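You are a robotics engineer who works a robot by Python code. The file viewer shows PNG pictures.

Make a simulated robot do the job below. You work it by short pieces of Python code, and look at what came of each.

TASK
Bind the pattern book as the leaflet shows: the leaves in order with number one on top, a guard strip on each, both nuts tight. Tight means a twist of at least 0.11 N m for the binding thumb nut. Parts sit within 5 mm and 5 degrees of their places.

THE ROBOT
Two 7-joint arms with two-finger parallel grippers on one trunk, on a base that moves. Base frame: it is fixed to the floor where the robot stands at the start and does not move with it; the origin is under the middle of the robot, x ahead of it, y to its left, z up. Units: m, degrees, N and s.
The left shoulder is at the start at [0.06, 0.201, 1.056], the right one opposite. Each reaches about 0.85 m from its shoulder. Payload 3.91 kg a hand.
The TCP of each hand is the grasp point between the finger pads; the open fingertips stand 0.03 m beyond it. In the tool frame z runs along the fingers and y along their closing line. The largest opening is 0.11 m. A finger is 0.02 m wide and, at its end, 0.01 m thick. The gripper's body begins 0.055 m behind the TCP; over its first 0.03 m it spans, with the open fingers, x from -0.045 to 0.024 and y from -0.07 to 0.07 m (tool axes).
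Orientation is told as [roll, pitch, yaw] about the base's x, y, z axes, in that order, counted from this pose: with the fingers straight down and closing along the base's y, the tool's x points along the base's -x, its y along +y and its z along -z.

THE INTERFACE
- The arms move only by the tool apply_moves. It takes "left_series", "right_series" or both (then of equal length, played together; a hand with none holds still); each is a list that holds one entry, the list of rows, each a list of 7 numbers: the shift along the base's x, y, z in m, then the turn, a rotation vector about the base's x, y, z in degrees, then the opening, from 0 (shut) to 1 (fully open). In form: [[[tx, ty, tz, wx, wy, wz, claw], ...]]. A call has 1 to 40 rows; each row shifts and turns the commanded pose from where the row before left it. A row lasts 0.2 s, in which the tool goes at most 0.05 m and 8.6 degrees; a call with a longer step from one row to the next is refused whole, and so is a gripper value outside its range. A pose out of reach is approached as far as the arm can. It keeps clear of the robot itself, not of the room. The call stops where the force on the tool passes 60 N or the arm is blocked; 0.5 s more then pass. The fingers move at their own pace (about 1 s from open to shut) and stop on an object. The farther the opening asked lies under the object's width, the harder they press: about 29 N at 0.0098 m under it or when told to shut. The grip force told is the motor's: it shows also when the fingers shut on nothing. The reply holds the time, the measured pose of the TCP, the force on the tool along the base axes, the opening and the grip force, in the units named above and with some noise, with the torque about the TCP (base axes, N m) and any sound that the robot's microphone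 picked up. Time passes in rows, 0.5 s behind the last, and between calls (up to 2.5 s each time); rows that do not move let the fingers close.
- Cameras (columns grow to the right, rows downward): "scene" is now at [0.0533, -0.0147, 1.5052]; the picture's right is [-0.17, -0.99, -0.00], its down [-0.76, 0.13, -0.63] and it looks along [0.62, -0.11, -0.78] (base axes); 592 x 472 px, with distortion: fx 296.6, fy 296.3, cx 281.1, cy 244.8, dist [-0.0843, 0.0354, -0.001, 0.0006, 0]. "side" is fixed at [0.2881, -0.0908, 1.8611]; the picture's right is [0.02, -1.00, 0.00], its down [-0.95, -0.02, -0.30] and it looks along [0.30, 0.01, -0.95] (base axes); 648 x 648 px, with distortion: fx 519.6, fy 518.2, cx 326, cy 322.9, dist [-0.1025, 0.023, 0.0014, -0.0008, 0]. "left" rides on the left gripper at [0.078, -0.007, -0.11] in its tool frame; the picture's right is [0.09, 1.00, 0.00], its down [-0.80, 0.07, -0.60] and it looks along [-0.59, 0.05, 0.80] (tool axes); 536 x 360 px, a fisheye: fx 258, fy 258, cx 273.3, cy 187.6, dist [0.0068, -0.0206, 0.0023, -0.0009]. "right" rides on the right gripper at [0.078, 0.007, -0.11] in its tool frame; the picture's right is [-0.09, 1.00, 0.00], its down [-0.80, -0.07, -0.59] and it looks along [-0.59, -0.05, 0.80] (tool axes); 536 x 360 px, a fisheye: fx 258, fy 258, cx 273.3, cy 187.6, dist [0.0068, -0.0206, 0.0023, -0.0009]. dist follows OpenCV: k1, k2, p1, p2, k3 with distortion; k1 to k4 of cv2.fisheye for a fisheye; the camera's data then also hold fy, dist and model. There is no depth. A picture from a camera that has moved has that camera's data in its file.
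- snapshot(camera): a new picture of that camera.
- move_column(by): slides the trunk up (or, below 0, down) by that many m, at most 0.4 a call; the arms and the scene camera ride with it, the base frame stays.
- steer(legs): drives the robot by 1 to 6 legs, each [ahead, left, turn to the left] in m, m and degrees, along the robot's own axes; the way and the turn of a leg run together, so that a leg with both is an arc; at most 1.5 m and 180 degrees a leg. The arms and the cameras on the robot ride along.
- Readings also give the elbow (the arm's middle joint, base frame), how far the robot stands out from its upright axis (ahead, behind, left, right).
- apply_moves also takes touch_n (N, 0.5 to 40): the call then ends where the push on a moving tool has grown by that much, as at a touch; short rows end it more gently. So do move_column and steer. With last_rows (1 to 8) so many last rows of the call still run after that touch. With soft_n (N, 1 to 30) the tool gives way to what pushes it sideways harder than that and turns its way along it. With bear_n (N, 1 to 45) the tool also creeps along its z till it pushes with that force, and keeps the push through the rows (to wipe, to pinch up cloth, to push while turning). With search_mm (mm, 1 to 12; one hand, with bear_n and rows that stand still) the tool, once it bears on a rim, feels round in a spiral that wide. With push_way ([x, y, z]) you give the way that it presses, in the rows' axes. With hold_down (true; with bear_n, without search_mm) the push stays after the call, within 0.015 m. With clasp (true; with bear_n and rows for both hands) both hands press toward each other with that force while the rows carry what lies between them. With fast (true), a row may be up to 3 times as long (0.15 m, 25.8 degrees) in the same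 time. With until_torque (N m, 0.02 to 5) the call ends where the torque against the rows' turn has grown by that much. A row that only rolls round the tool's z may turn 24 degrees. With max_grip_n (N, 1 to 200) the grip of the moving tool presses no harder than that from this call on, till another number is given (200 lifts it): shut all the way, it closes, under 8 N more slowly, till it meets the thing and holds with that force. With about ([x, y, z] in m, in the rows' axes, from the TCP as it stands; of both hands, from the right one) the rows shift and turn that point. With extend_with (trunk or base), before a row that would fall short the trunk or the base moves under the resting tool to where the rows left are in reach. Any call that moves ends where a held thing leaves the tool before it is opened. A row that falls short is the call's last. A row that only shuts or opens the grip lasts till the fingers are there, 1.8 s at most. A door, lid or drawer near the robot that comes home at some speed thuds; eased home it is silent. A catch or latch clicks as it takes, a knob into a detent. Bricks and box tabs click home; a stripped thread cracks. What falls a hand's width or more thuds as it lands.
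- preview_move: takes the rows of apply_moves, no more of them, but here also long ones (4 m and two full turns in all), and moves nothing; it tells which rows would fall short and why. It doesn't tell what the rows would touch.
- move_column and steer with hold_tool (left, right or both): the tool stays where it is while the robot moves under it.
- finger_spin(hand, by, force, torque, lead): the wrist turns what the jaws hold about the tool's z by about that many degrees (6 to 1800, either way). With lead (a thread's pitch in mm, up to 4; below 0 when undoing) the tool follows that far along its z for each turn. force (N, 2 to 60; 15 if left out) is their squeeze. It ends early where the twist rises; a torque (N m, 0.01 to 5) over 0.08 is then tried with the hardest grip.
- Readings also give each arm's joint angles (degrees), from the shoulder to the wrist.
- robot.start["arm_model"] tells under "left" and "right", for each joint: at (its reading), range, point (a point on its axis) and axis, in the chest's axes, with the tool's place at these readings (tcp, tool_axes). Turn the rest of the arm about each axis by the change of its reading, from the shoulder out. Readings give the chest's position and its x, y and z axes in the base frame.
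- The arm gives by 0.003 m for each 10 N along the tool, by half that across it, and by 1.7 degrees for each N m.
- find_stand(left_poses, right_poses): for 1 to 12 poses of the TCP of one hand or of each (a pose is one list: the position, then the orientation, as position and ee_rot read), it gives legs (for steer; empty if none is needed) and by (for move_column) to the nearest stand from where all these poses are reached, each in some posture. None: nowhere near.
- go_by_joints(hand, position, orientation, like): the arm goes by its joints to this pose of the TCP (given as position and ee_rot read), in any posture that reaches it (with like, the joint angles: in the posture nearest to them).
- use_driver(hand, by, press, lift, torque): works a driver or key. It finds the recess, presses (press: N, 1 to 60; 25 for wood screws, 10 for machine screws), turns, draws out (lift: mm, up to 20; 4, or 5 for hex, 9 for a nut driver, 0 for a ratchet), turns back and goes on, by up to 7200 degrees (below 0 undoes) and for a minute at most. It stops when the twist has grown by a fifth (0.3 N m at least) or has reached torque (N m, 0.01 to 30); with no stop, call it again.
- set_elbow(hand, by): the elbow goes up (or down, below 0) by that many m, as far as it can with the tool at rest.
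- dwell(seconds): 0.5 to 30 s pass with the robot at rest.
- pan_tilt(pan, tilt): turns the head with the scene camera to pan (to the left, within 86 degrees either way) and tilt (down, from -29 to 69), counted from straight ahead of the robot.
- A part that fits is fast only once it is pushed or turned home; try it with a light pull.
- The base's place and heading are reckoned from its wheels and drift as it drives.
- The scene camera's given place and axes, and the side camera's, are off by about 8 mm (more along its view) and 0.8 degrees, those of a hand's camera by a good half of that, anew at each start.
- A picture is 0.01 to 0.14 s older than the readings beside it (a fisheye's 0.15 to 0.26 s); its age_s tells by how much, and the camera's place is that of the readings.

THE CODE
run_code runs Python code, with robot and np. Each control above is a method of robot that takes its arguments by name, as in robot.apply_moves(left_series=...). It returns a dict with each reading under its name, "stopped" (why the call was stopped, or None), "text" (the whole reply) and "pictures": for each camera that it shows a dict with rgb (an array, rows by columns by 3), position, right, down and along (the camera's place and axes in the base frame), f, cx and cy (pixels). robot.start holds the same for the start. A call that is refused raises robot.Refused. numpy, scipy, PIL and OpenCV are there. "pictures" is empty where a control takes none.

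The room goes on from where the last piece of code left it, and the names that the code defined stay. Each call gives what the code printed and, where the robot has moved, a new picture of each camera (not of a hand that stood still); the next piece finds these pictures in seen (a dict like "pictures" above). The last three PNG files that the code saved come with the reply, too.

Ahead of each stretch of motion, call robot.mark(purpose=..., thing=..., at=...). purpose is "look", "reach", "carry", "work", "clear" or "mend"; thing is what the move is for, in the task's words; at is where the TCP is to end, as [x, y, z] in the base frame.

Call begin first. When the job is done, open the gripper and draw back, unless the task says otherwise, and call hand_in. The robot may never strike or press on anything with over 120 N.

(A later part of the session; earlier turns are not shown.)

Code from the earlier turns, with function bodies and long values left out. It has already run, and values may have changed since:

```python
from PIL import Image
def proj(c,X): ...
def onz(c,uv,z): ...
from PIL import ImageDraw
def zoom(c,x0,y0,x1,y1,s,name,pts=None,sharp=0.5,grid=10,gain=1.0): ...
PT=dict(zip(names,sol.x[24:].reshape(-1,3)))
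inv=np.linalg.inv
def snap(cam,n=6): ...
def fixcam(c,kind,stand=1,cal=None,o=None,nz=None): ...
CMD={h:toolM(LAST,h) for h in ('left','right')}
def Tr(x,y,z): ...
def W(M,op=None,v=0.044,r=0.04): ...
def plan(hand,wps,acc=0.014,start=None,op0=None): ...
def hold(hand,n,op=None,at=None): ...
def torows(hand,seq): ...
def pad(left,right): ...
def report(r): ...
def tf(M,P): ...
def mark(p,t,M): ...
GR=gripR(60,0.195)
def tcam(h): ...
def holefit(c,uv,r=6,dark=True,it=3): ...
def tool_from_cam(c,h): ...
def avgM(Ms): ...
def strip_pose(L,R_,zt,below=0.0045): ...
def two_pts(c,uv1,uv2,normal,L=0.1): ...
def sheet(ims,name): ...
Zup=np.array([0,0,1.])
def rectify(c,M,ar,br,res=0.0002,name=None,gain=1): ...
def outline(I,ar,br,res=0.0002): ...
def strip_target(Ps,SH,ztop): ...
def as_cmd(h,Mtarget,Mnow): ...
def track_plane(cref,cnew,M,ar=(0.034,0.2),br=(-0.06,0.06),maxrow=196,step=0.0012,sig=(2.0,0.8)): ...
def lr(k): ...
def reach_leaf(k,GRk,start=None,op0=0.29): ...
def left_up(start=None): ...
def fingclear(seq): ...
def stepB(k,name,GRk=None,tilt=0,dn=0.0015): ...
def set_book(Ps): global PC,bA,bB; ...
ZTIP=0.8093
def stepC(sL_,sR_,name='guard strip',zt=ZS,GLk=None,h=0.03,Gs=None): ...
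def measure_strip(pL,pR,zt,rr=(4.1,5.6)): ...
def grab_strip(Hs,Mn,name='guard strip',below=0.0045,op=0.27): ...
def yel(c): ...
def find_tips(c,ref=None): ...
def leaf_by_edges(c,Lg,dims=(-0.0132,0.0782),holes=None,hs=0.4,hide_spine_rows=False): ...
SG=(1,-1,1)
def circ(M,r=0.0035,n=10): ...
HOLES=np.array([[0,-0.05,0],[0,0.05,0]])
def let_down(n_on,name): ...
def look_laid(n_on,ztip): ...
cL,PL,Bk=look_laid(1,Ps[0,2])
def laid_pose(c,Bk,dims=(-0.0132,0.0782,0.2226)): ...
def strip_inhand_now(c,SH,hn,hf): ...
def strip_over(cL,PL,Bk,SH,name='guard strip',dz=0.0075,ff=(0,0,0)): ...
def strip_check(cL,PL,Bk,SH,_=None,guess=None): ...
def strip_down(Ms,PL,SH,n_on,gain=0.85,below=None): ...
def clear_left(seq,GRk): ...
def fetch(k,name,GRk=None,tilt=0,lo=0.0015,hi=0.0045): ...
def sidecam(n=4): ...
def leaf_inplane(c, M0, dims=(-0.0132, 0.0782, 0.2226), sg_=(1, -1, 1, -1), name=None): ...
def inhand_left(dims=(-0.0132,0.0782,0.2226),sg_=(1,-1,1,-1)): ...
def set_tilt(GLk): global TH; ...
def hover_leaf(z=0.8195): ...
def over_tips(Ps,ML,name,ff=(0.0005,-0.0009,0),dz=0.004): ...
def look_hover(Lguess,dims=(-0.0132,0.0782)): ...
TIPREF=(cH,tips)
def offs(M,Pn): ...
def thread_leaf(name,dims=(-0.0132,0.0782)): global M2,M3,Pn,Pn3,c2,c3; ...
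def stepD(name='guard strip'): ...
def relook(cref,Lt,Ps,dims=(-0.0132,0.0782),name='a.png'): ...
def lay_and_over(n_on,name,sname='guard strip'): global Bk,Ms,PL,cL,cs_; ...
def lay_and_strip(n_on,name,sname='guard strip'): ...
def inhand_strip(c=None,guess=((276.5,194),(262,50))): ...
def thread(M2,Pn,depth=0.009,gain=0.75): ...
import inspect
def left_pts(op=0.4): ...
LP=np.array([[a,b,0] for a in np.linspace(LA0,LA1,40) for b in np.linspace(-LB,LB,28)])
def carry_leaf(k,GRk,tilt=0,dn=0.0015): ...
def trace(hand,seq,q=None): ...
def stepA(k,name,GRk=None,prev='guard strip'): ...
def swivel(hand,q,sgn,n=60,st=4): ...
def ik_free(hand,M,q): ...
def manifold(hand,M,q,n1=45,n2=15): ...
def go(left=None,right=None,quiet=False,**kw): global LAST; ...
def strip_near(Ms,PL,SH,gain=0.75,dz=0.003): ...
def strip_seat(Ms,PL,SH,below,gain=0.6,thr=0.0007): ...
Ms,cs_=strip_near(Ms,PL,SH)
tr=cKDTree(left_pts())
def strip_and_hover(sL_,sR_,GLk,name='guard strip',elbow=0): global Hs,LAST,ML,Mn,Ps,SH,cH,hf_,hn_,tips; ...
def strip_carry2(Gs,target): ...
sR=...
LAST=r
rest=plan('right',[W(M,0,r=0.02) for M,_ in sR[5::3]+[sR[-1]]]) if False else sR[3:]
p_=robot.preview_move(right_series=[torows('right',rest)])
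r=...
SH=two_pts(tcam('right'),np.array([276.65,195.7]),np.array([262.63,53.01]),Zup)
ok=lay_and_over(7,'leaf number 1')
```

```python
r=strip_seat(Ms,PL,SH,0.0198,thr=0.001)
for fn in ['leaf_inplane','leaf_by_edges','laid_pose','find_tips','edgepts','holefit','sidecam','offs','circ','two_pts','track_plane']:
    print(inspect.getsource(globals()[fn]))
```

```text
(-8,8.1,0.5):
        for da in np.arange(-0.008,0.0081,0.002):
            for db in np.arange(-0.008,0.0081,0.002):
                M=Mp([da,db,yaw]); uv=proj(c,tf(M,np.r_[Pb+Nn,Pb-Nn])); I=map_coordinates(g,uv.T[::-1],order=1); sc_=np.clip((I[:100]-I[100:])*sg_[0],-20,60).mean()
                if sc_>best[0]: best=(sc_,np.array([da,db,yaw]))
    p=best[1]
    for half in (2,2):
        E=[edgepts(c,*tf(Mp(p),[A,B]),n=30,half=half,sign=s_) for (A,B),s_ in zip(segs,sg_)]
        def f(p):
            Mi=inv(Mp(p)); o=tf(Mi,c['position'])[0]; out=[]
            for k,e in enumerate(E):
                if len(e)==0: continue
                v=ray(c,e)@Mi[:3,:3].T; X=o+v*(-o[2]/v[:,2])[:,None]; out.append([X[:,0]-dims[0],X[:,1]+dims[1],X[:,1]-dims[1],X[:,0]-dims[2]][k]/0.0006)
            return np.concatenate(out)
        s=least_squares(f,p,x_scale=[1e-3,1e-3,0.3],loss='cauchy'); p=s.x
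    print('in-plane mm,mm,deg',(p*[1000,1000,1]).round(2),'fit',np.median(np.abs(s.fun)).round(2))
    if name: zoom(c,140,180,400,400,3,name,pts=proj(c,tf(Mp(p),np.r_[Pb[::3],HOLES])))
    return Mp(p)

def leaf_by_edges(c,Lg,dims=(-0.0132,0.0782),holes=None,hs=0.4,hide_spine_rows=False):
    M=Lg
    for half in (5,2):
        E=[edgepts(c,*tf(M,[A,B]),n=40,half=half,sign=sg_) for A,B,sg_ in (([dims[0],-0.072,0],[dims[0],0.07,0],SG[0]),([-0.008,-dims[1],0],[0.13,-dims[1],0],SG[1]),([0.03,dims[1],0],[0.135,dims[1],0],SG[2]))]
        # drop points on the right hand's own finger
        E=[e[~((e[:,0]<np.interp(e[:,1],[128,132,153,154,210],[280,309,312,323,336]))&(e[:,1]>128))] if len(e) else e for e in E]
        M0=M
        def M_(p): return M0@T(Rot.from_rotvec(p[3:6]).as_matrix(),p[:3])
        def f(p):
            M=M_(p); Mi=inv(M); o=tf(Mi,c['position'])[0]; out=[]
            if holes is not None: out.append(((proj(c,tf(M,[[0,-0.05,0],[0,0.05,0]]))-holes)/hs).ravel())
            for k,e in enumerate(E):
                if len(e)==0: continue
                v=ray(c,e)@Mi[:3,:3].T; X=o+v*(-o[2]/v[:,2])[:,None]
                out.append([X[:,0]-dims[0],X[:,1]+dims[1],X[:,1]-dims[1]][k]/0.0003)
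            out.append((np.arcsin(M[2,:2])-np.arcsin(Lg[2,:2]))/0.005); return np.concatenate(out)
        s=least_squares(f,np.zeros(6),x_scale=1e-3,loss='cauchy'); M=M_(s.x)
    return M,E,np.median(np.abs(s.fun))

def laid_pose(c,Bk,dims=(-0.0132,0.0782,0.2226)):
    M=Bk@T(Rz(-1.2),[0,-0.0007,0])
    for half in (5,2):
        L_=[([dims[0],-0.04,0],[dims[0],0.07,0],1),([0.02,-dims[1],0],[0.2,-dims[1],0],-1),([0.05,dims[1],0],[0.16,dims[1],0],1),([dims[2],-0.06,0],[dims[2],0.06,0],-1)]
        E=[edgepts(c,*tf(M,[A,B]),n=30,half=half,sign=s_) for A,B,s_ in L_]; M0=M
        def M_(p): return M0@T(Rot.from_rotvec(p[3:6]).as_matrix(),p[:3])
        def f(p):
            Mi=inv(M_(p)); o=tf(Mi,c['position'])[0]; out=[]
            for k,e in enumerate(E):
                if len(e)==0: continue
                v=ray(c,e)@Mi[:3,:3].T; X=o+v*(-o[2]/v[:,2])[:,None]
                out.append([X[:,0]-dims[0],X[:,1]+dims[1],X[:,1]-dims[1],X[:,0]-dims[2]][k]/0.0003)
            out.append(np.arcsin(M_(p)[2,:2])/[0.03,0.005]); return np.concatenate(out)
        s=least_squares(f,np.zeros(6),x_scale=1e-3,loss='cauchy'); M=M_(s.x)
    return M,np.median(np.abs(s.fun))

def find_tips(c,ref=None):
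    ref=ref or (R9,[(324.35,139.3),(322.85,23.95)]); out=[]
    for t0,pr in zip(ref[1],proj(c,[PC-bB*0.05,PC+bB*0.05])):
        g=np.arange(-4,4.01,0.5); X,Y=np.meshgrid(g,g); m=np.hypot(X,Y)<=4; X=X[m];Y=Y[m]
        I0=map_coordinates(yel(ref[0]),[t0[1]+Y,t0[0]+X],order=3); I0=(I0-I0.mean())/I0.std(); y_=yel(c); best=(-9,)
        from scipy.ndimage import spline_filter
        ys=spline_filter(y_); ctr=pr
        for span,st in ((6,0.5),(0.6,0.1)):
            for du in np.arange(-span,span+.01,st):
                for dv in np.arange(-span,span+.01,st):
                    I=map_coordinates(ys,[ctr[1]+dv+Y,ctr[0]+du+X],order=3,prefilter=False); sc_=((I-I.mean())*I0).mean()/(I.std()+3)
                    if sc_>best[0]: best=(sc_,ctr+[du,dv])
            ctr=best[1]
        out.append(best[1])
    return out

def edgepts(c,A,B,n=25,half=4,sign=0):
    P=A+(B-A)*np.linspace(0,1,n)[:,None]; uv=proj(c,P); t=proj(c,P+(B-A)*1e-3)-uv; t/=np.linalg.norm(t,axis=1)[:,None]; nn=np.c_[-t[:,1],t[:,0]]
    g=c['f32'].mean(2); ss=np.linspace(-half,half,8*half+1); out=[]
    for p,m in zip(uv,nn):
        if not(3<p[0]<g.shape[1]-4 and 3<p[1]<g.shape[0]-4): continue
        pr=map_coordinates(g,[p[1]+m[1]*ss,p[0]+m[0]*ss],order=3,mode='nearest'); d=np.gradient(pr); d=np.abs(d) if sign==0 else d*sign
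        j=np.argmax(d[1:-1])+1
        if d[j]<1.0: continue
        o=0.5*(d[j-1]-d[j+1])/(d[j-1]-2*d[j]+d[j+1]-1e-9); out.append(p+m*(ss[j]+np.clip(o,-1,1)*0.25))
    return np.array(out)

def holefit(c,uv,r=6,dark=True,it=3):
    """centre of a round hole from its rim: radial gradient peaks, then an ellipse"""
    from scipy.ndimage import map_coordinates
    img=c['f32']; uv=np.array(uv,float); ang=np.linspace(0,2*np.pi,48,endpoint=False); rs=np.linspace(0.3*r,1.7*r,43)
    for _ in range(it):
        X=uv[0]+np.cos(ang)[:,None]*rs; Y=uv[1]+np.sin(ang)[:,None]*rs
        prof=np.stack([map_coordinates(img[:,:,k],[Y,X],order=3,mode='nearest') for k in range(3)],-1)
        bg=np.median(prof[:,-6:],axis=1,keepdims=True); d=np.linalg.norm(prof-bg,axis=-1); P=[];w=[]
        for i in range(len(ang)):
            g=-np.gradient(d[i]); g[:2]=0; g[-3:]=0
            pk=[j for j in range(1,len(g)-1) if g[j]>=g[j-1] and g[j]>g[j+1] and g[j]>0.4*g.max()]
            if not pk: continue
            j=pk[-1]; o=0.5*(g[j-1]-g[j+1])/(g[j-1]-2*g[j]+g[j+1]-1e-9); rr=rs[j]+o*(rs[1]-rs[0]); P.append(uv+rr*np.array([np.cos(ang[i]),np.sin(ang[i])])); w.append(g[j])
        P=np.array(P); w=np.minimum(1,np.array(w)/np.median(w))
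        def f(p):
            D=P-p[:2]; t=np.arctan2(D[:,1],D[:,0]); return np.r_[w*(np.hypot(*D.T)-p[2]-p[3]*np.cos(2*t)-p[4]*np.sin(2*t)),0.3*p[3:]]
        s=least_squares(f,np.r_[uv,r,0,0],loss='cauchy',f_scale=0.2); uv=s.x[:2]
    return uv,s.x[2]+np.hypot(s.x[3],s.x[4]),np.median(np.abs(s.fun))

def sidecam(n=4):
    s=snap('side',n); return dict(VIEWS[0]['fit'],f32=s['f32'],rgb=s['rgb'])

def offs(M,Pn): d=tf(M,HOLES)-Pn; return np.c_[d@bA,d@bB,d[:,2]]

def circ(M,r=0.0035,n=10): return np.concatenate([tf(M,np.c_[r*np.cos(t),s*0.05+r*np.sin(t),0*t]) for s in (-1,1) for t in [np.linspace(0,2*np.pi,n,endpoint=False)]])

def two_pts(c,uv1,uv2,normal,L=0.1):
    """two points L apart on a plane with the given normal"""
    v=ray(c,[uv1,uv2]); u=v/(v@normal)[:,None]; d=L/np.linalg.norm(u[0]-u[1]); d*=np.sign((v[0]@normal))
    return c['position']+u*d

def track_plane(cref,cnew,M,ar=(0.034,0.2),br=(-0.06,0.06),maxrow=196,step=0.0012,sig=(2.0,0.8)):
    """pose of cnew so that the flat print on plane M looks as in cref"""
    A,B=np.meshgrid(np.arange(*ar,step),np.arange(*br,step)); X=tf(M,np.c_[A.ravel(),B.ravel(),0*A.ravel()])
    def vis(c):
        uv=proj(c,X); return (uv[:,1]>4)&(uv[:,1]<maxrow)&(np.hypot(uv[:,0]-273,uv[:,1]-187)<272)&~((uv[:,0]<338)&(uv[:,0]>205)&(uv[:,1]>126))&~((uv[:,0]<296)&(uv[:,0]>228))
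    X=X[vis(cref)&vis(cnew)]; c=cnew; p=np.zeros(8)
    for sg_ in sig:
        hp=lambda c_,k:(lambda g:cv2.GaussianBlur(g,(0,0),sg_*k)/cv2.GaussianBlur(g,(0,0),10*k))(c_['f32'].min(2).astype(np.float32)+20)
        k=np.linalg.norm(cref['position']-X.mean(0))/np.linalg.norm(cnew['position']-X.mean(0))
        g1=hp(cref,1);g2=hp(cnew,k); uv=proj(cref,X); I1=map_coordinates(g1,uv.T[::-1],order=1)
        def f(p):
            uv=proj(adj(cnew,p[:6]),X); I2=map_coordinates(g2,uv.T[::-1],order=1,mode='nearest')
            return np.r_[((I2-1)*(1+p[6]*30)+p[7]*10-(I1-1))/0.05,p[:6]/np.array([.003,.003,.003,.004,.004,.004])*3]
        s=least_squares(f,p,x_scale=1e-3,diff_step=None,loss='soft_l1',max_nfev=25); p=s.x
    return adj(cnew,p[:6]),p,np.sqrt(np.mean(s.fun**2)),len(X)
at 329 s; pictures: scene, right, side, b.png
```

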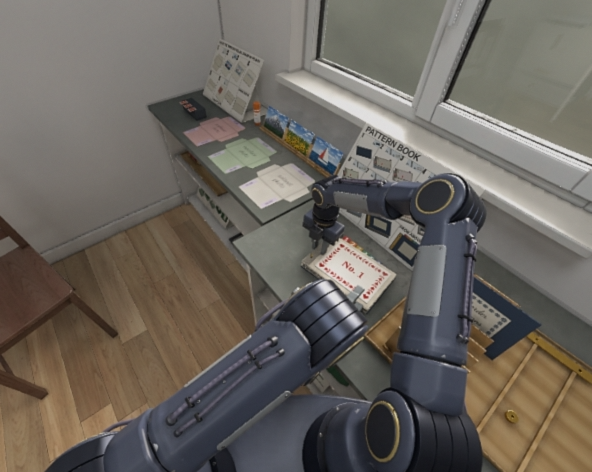

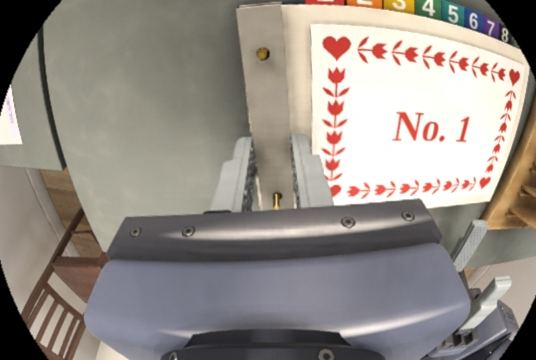

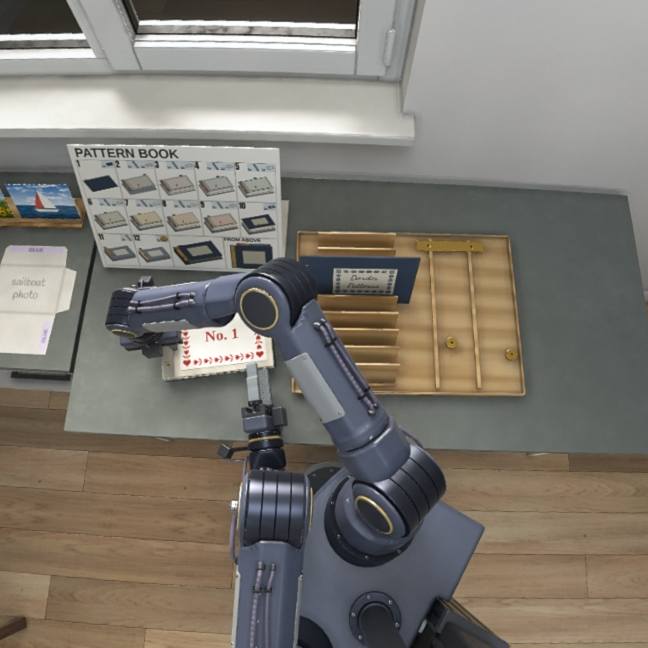

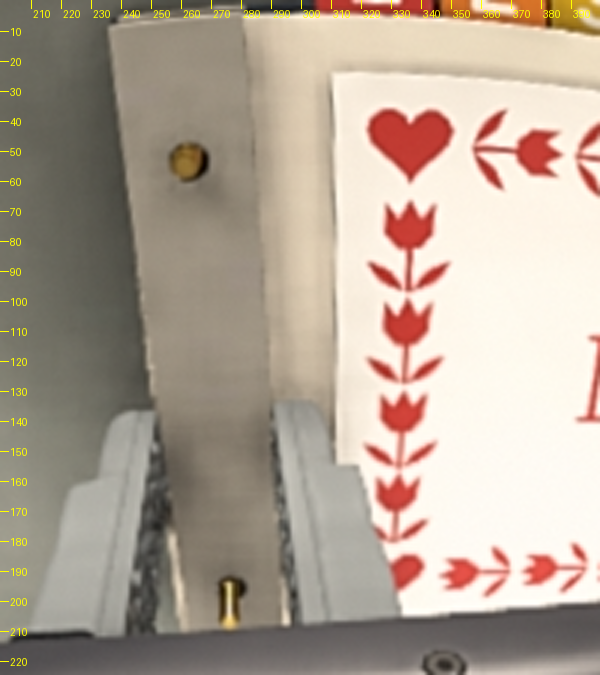

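```python
print(LAST['right_contact_force'],LAST['right_position'],CMD['right'][:3,3])
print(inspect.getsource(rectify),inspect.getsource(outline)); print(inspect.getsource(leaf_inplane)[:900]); print(SG,list(PT))
Lc=lr(5)@Tr(0,0.0025,0.001)
s1=sidecam(); cl=fixcam(snap('left'),'left')
ar_=(-0.03,0.24); br_=(-0.095,0.095)
def outl(img,ar,br,st,dims=(-0.0145,0.080,0.2245)):
    im=img if isinstance(img,Image.Image) else Image.fromarray(np.clip(img,0,255).astype(np.uint8)); D=ImageDraw.Draw(im); f=lambda a,b:((a-ar[0])/st,(br[1]-b)/st)
    D.line([f(dims[0],-dims[1]),f(dims[2],-dims[1]),f(dims[2],dims[1]),f(dims[0],dims[1]),f(dims[0],-dims[1])],fill=(255,0,255))
    for b in (-0.05,0.05): D.ellipse([f(-0.0035,b+0.0035),f(0.0035,b-0.0035)],outline=(255,0,255))
    return im
sheet([outl(rectify(x,Lc,ar_,br_,0.0005),ar_,br_,0.0005) for x in (s1,cl)],'a.png')
zoom(cl,200,130,330,230,8,'b.png',pts=proj(cl,tf(Lc,np.r_[HOLES,[[-0.0145,0.08,0],[-0.0145,-0.08,0],[0.2245,0.08,0]]])))
```

```text
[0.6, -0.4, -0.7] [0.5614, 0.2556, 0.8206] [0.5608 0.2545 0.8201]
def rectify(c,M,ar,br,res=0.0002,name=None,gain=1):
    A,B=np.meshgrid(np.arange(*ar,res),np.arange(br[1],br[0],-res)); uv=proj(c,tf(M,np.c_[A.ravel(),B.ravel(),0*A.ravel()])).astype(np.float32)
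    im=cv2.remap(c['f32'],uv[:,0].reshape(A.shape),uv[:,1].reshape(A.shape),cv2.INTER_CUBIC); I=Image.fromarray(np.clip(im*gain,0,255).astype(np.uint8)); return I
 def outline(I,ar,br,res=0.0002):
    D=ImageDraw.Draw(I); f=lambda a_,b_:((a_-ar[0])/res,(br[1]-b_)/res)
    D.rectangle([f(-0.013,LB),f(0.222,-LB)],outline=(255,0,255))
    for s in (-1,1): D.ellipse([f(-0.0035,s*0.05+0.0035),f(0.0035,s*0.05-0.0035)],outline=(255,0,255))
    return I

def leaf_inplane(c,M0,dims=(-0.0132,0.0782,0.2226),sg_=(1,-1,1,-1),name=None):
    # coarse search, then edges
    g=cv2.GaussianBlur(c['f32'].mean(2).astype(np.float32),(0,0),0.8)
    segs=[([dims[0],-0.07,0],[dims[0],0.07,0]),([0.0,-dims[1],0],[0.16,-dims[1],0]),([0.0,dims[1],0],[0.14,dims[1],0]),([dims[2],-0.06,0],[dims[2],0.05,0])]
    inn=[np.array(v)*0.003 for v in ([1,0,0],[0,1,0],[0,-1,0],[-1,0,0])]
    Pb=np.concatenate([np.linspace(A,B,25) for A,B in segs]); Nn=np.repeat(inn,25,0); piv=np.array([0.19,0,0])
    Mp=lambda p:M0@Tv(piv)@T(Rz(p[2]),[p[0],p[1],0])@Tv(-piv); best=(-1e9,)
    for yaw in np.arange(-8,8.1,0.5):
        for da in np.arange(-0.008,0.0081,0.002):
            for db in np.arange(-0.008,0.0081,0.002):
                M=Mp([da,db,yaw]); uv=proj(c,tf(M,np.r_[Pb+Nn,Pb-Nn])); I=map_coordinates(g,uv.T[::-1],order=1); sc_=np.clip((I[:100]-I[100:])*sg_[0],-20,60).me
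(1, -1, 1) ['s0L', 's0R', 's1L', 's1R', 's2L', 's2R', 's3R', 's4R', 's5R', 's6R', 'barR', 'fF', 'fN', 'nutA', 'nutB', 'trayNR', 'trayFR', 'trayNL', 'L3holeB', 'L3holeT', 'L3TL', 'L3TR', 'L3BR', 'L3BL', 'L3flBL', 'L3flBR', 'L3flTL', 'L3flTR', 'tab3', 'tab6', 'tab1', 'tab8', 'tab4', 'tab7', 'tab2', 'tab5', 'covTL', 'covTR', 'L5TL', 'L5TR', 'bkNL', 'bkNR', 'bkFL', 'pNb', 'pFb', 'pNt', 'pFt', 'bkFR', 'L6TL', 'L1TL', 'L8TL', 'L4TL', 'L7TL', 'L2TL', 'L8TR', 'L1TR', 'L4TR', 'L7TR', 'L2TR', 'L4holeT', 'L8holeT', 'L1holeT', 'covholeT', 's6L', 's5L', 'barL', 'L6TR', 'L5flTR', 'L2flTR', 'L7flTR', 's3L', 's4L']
at 329 s; pictures: a.png, b.png
```

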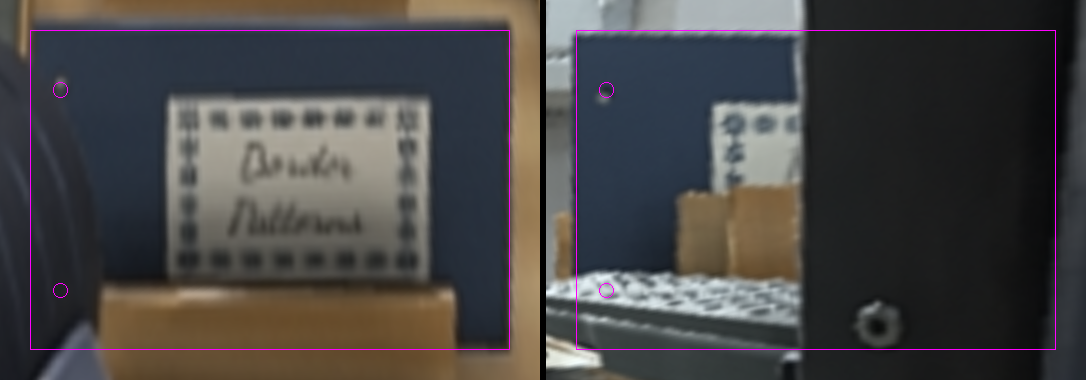

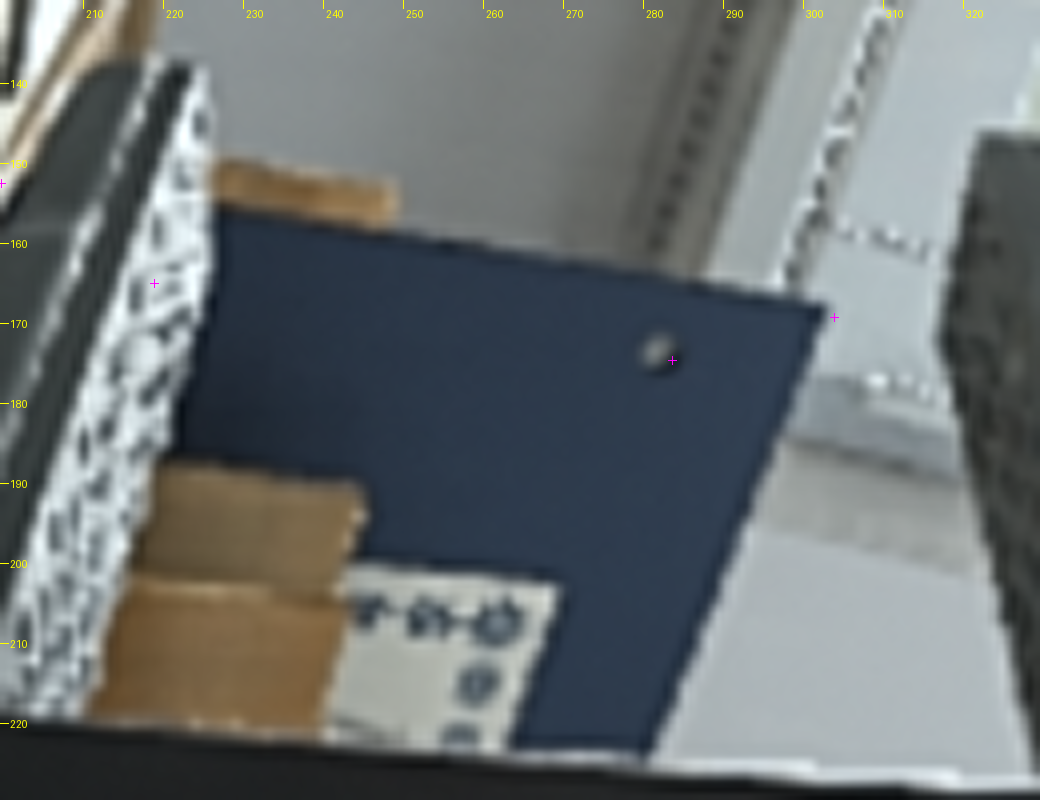

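```python
GRc=Tr(0,0.005,0)@GR
sA=reach_leaf(5,GRc); i0=next(i for i,(M,_) in enumerate(sA) if M[1,3]<-0.1); sL=hold('left',i0)+left_up(); l_,r_=pad(sL,sA)
sB=carry_leaf(5,GRc,3); print(min(tr.query(tf(M@inv(GRc),LP))[0].min() for M,_ in sB[:-4]))
p_=robot.preview_move(left_series=[torows('left',l_)],right_series=[torows('right',r_)]); print(p_['text'])
p2=robot.preview_move(right_series=[torows('right',sA[1::2]+sB)]); print(p2['text'])
if 'every row' in p_['text'] and 'every row' in p2['text']:
    ok=fetch(5,'front cover',GRk=GRc,tilt=3,lo=0.0012,hi=0.0048); print(ok)
    if ok: GLk=inhand_left((-0.0147,0.0805,0.2247),(-1,1,-1,1)); print(GLk.round(4))
```

```text
0.033125171961357155
every row is in reach
every row is in reach
left [0.5537, 0.0651, 0.9831] err mm [-0.4  0.8  1. ] deg [-0.1  -0.59  0.3 ] F [-0.5, -0.1, 0.3] T [0.0, 0.0, 0.0] open 0.0439 0.0 q [-54, 88, -30, 76, -33, -97, -45]
right [0.7214, -0.2307, 0.9187] err mm [-0.1  2.3 -0.3] deg [-0.12  0.05  0.22] F [0.6, 0.1, 0.4] T [-0.04, -0.01, -0.01] open 0.0034 29.2 q [83, 29, 12, 80, 15, 74, -107]
t 336.4 chest [0.0803, -0.1546, 1.0553] stopped: None ['left_mean force: [0.12, -0.25, -0.06]', 'right_mean force: [-0.21, -0.11, 0.07]', "left joints allow a turn about the tool's z of: [130.0, -230.0]", "right joints allow a turn about the tool's z of: [300.0, -120.0]"]
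left [0.5523, 0.0634, 0.9832] err mm [-1.8 -0.9  1.1] deg [-0.06 -0.01  0.31] F [-0.2, 0.4, -0.5] T [0.08, 0.14, -0.02] open 0.0035 29.1 q [-54, 88, -30, 77, -33, -97, -45]
right [0.6718, -0.0051, 1.0332] err mm [-0.2  0.7 -1.4] deg [-0.1   0.09  0.36] F [-0.6, -0.4, 1.6] T [-0.03, 0.11, 0.03] open 0.0034 29.1 q [64, 25, 14, 86, 45, 82, -37]
t 343.1 chest [0.0802, -0.1542, 1.0553] stopped: None ['left_mean force: [-0.98, -0.05, -0.23]', 'right_mean force: [0.82, 0.2, 0.53]', "left joints allow a turn about the tool's z of: [150.0, -230.0]", "right joints allow a turn about the tool's z of: [210.0, -210.0]"]
True
in-plane mm,mm,deg [-1.38  0.98 -0.02] fit 0.77
[[-1.     -0.      0.0011  0.1957]
 [ 0.0011  0.      1.     -0.0696]
 [ 0.      1.     -0.      0.0003]
 [ 0.      0.      0.      1.    ]]
at 343 s; pictures: scene, right, left, side, b.png
```

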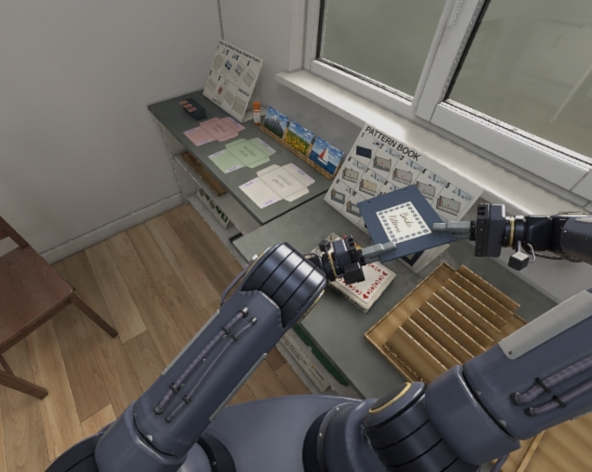

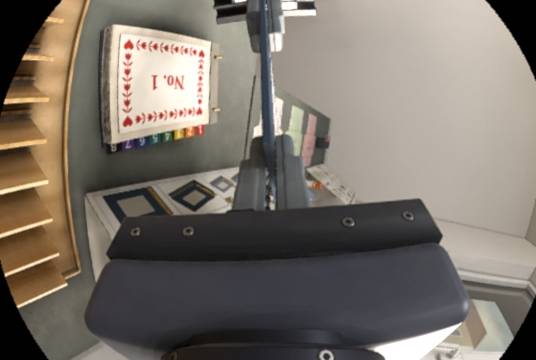

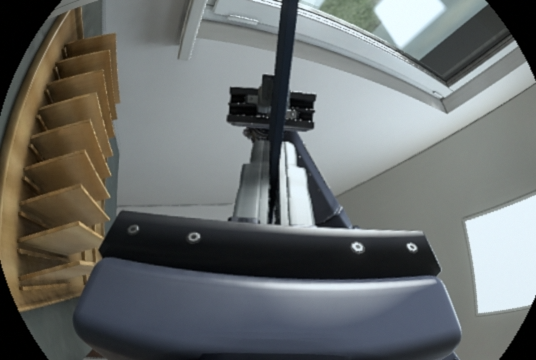

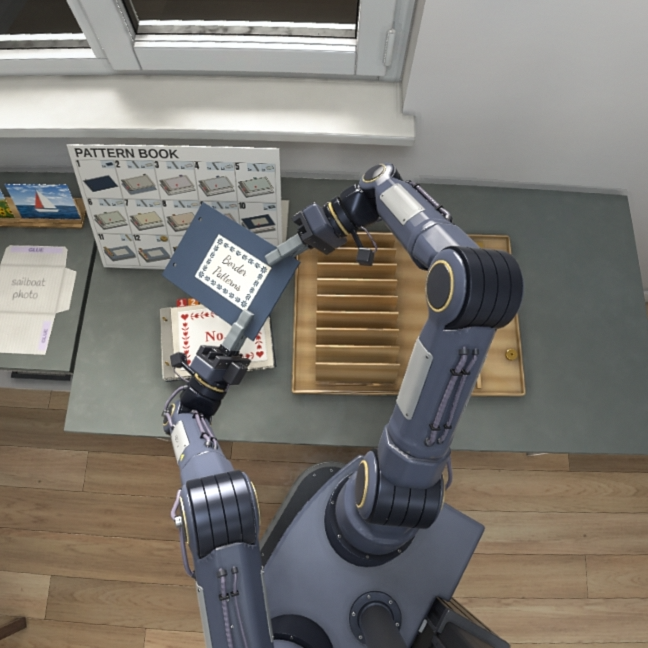

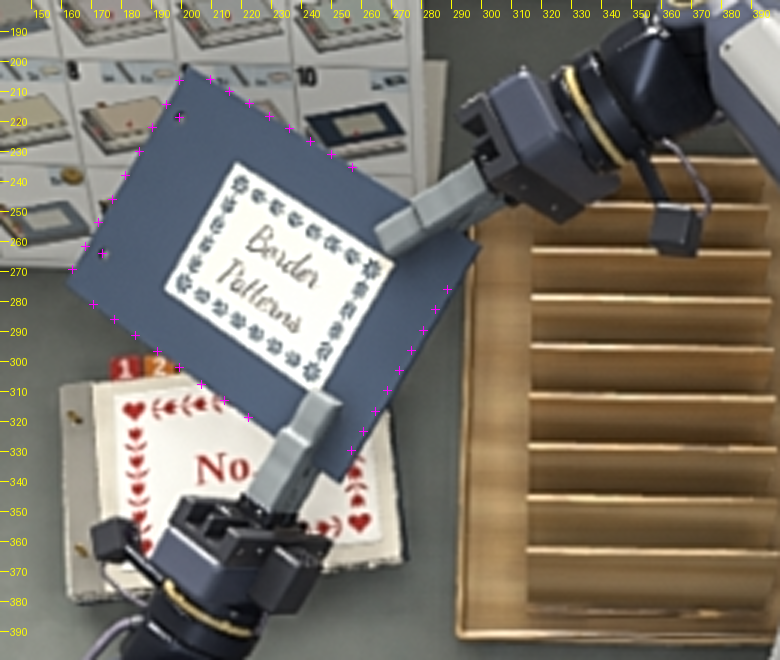

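```python
set_book(PL*[1,1,0]+[0,0,ZTIP]); set_tilt(GLk)
r=stepC('barL','barR','brass bar',zt=0.7792,GLk=GLk)
if r and not r['stopped']:
    Hs,Mn=measure_strip(PT['barL'],PT['barR'],0.7792); print(r['right_elbow'],r['left_elbow'])
```

```text
tilt 11.662936538528209
left [0.539, 0.0394, 0.8616] err mm [ 0.7 -0.3  2.2] deg [-0.42 -0.16  0.11] F [0.1, 0.6, 0.1] T [-0.11, 0.08, -0.04] open 0.0035 29.3 q [-70, 91, -18, 93, 15, -73, -71]
right [0.8249, -0.3492, 0.8344] err mm [ 0.7  1.4 -0.3] deg [0.2  0.1  0.35] F [-0.1, 0.1, -0.5] T [0.0, -0.01, -0.02] open 0.0297 0.1 q [78, 43, 5, 61, -10, 57, -101]
t 348.5 chest [0.081, -0.1559, 1.0569] stopped: None ["left joints allow a turn about the tool's z of: [20.0, -330.0]", "right joints allow a turn about the tool's z of: [300.0, -80.0]"]
holes [[0.8229, -0.3152, 0.7763], [0.8243, -0.4151, 0.7763]] moved mm [[-1.1, -0.6, -2.9], [-0.5, -0.5, -2.9]] r 3.99 5.41 0.09 0.06
[0.5637, -0.3009, 1.2128] [0.2465, -0.0465, 1.1618]
at 349 s; pictures: scene, right, left, side, a.png
```

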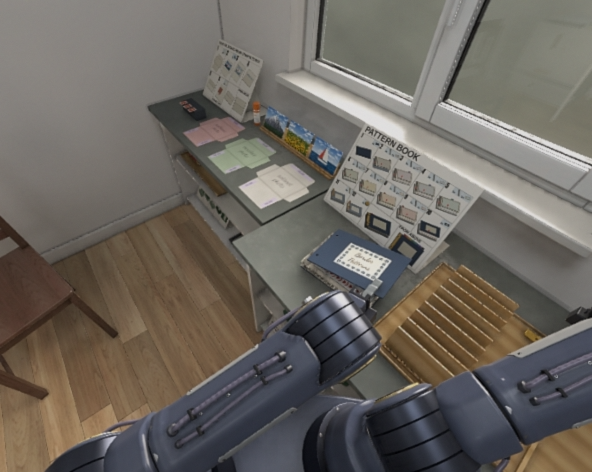

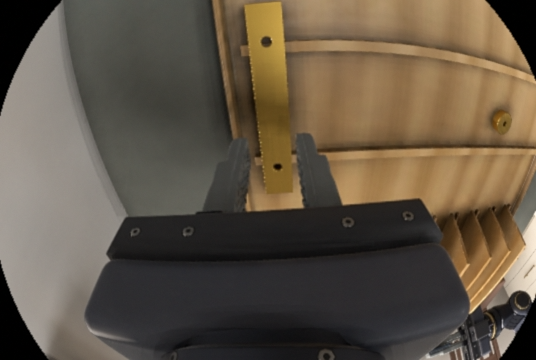

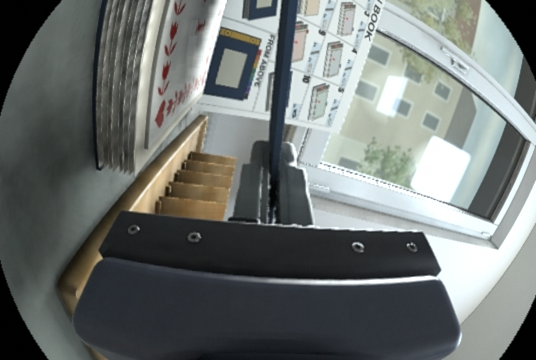

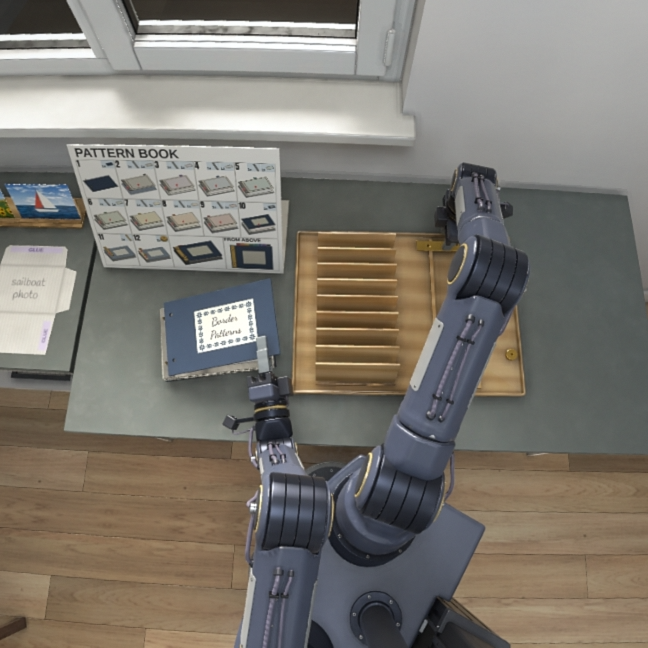

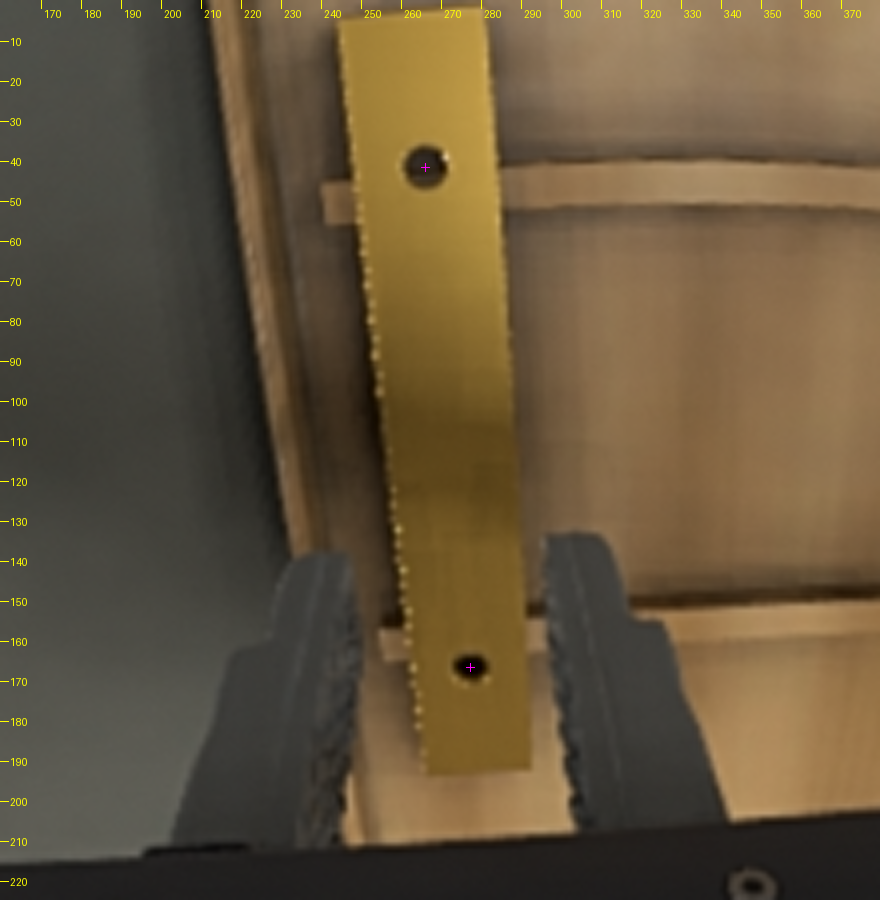

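```python
c=fixcam(snap('right'),'right'); Mn=tool_from_cam(c,'right')
for z in (0.7765,0.779):
    P=onz(c,np.array([[244.2,4.8],[280.6,1.3],[265.8,193.3],[292.4,192.0],[265.9,41.4],[277.2,167.2]]),z); Pt=tf(inv(Mn),P)
    print(z,'width',np.linalg.norm(P[0]-P[1]).round(4),np.linalg.norm(P[2]-P[3]).round(4),'length',np.linalg.norm(P[0]-P[2]).round(4),'holes',np.linalg.norm(P[4]-P[5]).round(4),Pt[4:].round(4))
for z in (0.767,0.778):
    print(z,'inner base',tf(inv(Mn),onz(c,np.array([[225,20],[234,90],[241,135.]]),z))[:,1].round(4),'top inner',tf(inv(Mn),onz(c,np.array([[220.5,20],[230,90],[237,135.]]),z))[:,1].round(4),'outer',tf(inv(Mn),onz(c,np.array([[213,20],[225,90],[232,135.]]),z))[:,1].round(4))
zoom(c,205,60,300,200,7,'a.png',gain=1.6)
# finger outline in the tool frame
print(onz(tcam('right'),np.array([[247,139],[233,139],[229,147],[227,159],[217,162.]]),0.028).round(4))
```

```text
0.7765 width 0.0236 0.0237 length 0.1546 holes 0.1007 [[ 0.0672  0.0012  0.0586]
 [-0.0334  0.001   0.0588]]
0.779 width 0.0233 0.0233 length 0.1524 holes 0.0993 [[ 0.0674  0.0013  0.0561]
 [-0.0319  0.0011  0.0563]]
0.767 inner base [-0.0258 -0.0263 -0.0263] top inner [-0.029  -0.0293 -0.0295] outer [-0.0343 -0.0331 -0.0336]
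0.778 inner base [-0.0239 -0.0244 -0.0243] top inner [-0.0269 -0.0272 -0.0274] outer [-0.0319 -0.0308 -0.0312]
[[ 0.0091 -0.0156  0.028 ]
 [ 0.01   -0.0247  0.028 ]
 [ 0.0045 -0.0283  0.028 ]
 [-0.0045 -0.0313  0.028 ]
 [-0.0062 -0.0387  0.028 ]]
at 349 s; pictures: a.png
```

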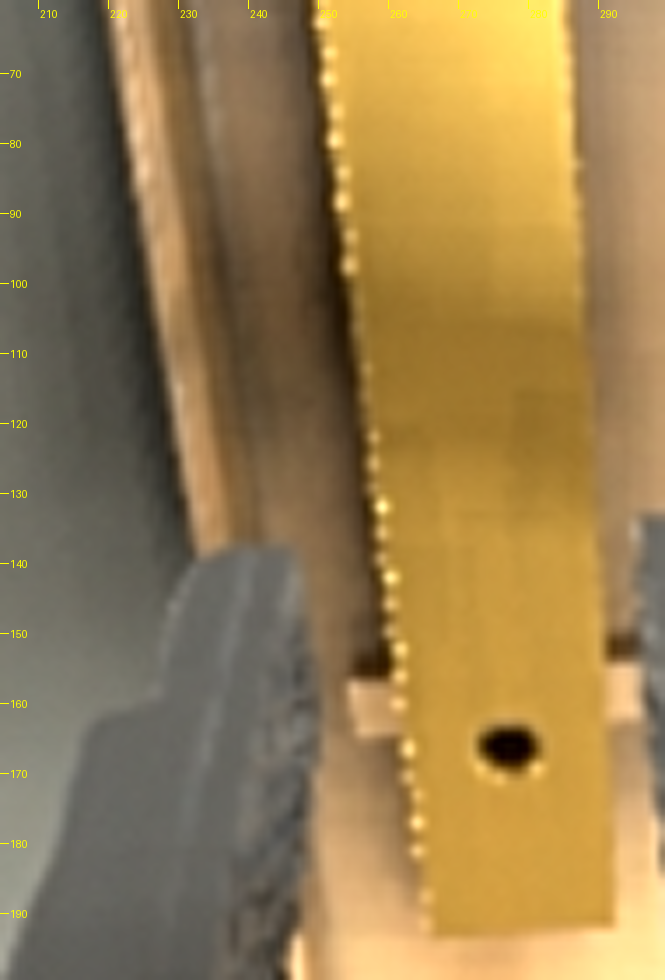

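```python
Hs=onz(c,np.array([[265.9,41.4],[277.2,167.2]]),0.778)[::-1]; 
Gs=as_cmd('right',strip_pose(Hs[0],Hs[1],0.778,0.0048),Mn); mark('reach','brass bar',Gs)
r=go(right=plan('right',[W(Tr(0,0,0.016)@Gs,0.27,v=0.012,r=0.003),W(Tr(0,0,0.008)@Gs,0.27,v=0.008)],acc=0.006))
c=fixcam(snap('right'),'right'); Mn=tool_from_cam(c,'right'); pr=proj(c,Hs); hl=holefit(c,pr[0],4.3,it=5); hr=holefit(c,pr[1],6.3,it=5)
Ht=two_pts(tcam('right'),hl[0],hr[0],Zup); print(Ht.round(4),hl,hr); zoom(c,180,0,360,225,4,'a.png',pts=[hl[0],hr[0]],gain=1.3)
if np.abs(Ht[:,1].mean())<0.0013:
    r=go(right=[(Tr(0,0,0.004)@Gs,0.27),(Tr(0,0,0.001)@Gs,0.27),(Gs,0.27),(Gs,0)])
    c=snap('right'); SH,hn_,hf_=inhand_strip(c); zoom(c,160,0,380,225,4,'b.png',pts=[hn_,hf_],gain=1.3)
```

```text
left [0.539, 0.0394, 0.8616] err mm [ 0.7 -0.3  2.2] deg [-0.32 -0.14  0.21] F [-0.3, 0.5, 0.3] T [-0.11, 0.07, -0.02] open 0.0035 28.6 q [-70, 91, -18, 93, 15, -73, -71]
right [0.8236, -0.3515, 0.81] err mm [ 0.6  2.4 -0.7] deg [-0.27 -0.13  0.59] F [0.0, 0.0, 0.7] T [-0.02, 0.01, -0.03] open 0.0297 0.1 q [79, 45, 4, 62, -10, 54, -101]
t 349.9 chest [0.0809, -0.1559, 1.0569] stopped: None ["right joints allow a turn about the tool's z of: [300.0, -80.0]"]
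[[-0.0361 -0.0003  0.0317]
 [ 0.0639 -0.0001  0.0317]] (array([276.1812, 189.7429]), np.float64(4.681634392932097), np.float64(0.17805372338835085)) (array([262.7243,  50.5803]), np.float64(6.372031811637878), np.float64(0.053648192998766026))
left [0.539, 0.0394, 0.8616] err mm [ 0.7 -0.3  2.2] deg [-0.32 -0.14  0.21] F [0.2, -0.3, 0.5] T [-0.11, 0.07, -0.01] open 0.0035 28.8 q [-70, 91, -18, 93, 15, -73, -71]
right [0.8261, -0.3515, 0.8036] err mm [3.1 2.4 0.9] deg [0.02 0.07 0.28] F [-0.7, 0.3, 0.3] T [0.07, -0.03, 0.03] open 0.0231 29.4 q [79, 46, 5, 61, -10, 54, -101]
t 351.2 chest [0.0809, -0.1558, 1.0569] stopped: None ["right joints allow a turn about the tool's z of: [300.0, -80.0]"]
in hand [[-0.0358, 0.0003, 0.0252], [0.0642, -0.0003, 0.0252]] [([276.92, 194.76], 4.55), ([261.82, 51.26], 6.74)]
at 351 s; pictures: scene, right, side, a.png, b.png
```

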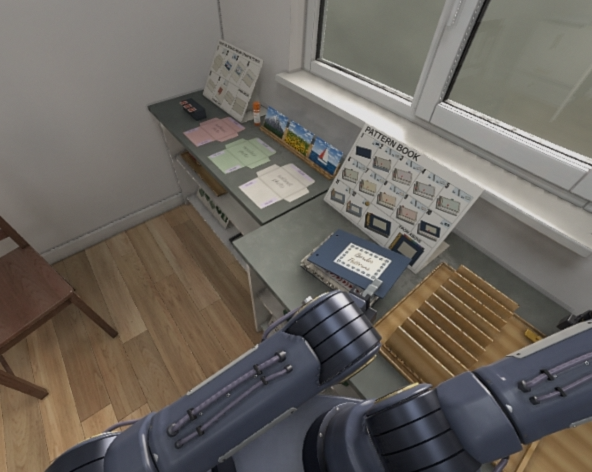

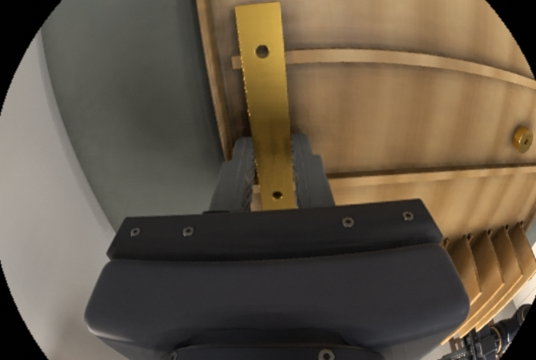

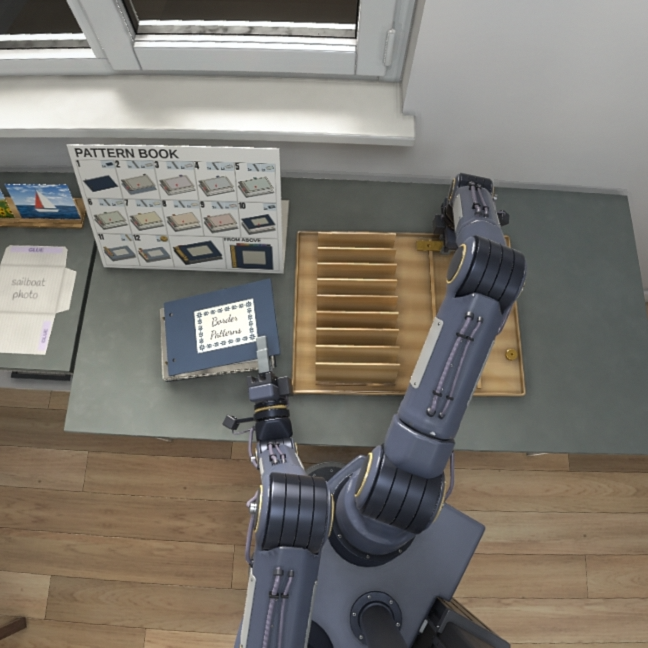

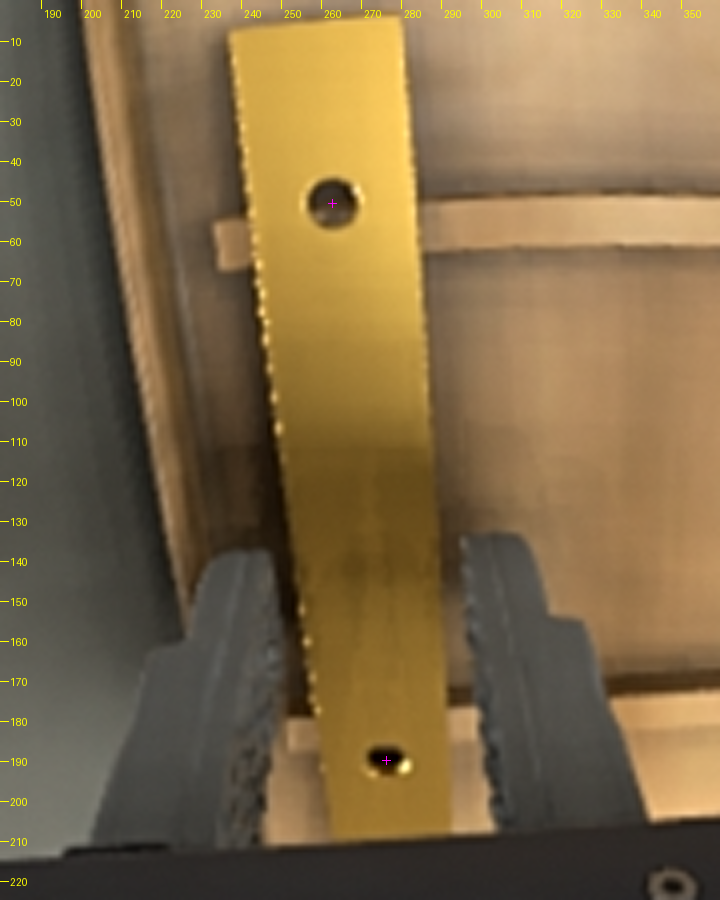

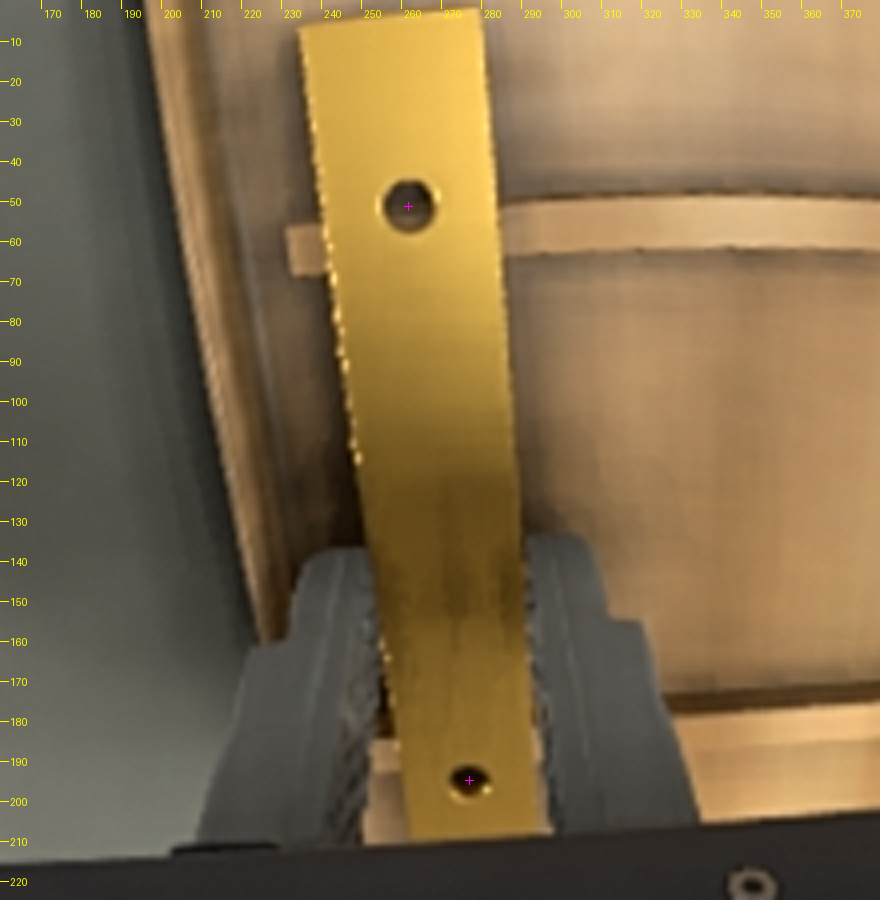

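```python
r=stepD('brass bar'); print(r['right_elbow'])
cH=fixcam(snap('right',8),'right'); tips=find_tips(cH,TIPREF); Ps=two_pts(cH,tips[0],tips[1],Zup); print(tips,Ps.round(4))
inhand_strip(cH)
Lg=hover_leaf(0.824); sheet([zoom(cH,t[0]-14,t[1]-16,t[0]+44,t[1]+22,11,None,grid=5,sharp=0,pts=np.r_[[t],proj(cH,circ(Lg))],gain=1.3) for t in tips[::-1]],'a.png')
zoom(cH,300,0,536,220,4,'b.png',gain=1.3)
```

```text
left [0.5392, 0.0393, 0.8613] err mm [ 0.9 -0.4  1.9] deg [-0.57  0.11  0.25] F [1.0, -0.1, 1.2] T [-0.08, 0.06, 0.02] open 0.0035 28.3 q [-70, 91, -18, 93, 15, -73, -71]
right [0.8191, -0.3501, 0.9347] err mm [0. 0. 0.] deg [0. 0. 0.] F [-0.7, 0.1, 0.2] T [0.01, 0.02, -0.01] open 0.0002 22.6 q [78, 32, 5, 62, -9, 66, -102]
t 353.1 chest [0.0813, -0.156, 1.0569] stopped: stopped in row 8 (right hand): the held thing left the tool; the commanded pose is now the measured one ["right joints allow a turn about the tool's z of: [300.0, -80.0]", 'stopped in row 8 (right hand): the held thing left the tool; the commanded pose is now the measured one']
[0.5351, -0.295, 1.2639]
[array([396.8837, 319.5291]), array([356.5757, 331.5274])] [[0.5676 0.1317 0.836 ]
 [0.6609 0.1677 0.836 ]]
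in hand [[-0.0311, -0.0009, 0.0317], [0.0688, 0.0026, 0.0317]] [([274.75, 184.38], 6.63), ([266.74, 41.9], 10.2)]
at 353 s; pictures: scene, right, side, a.png, b.png
```

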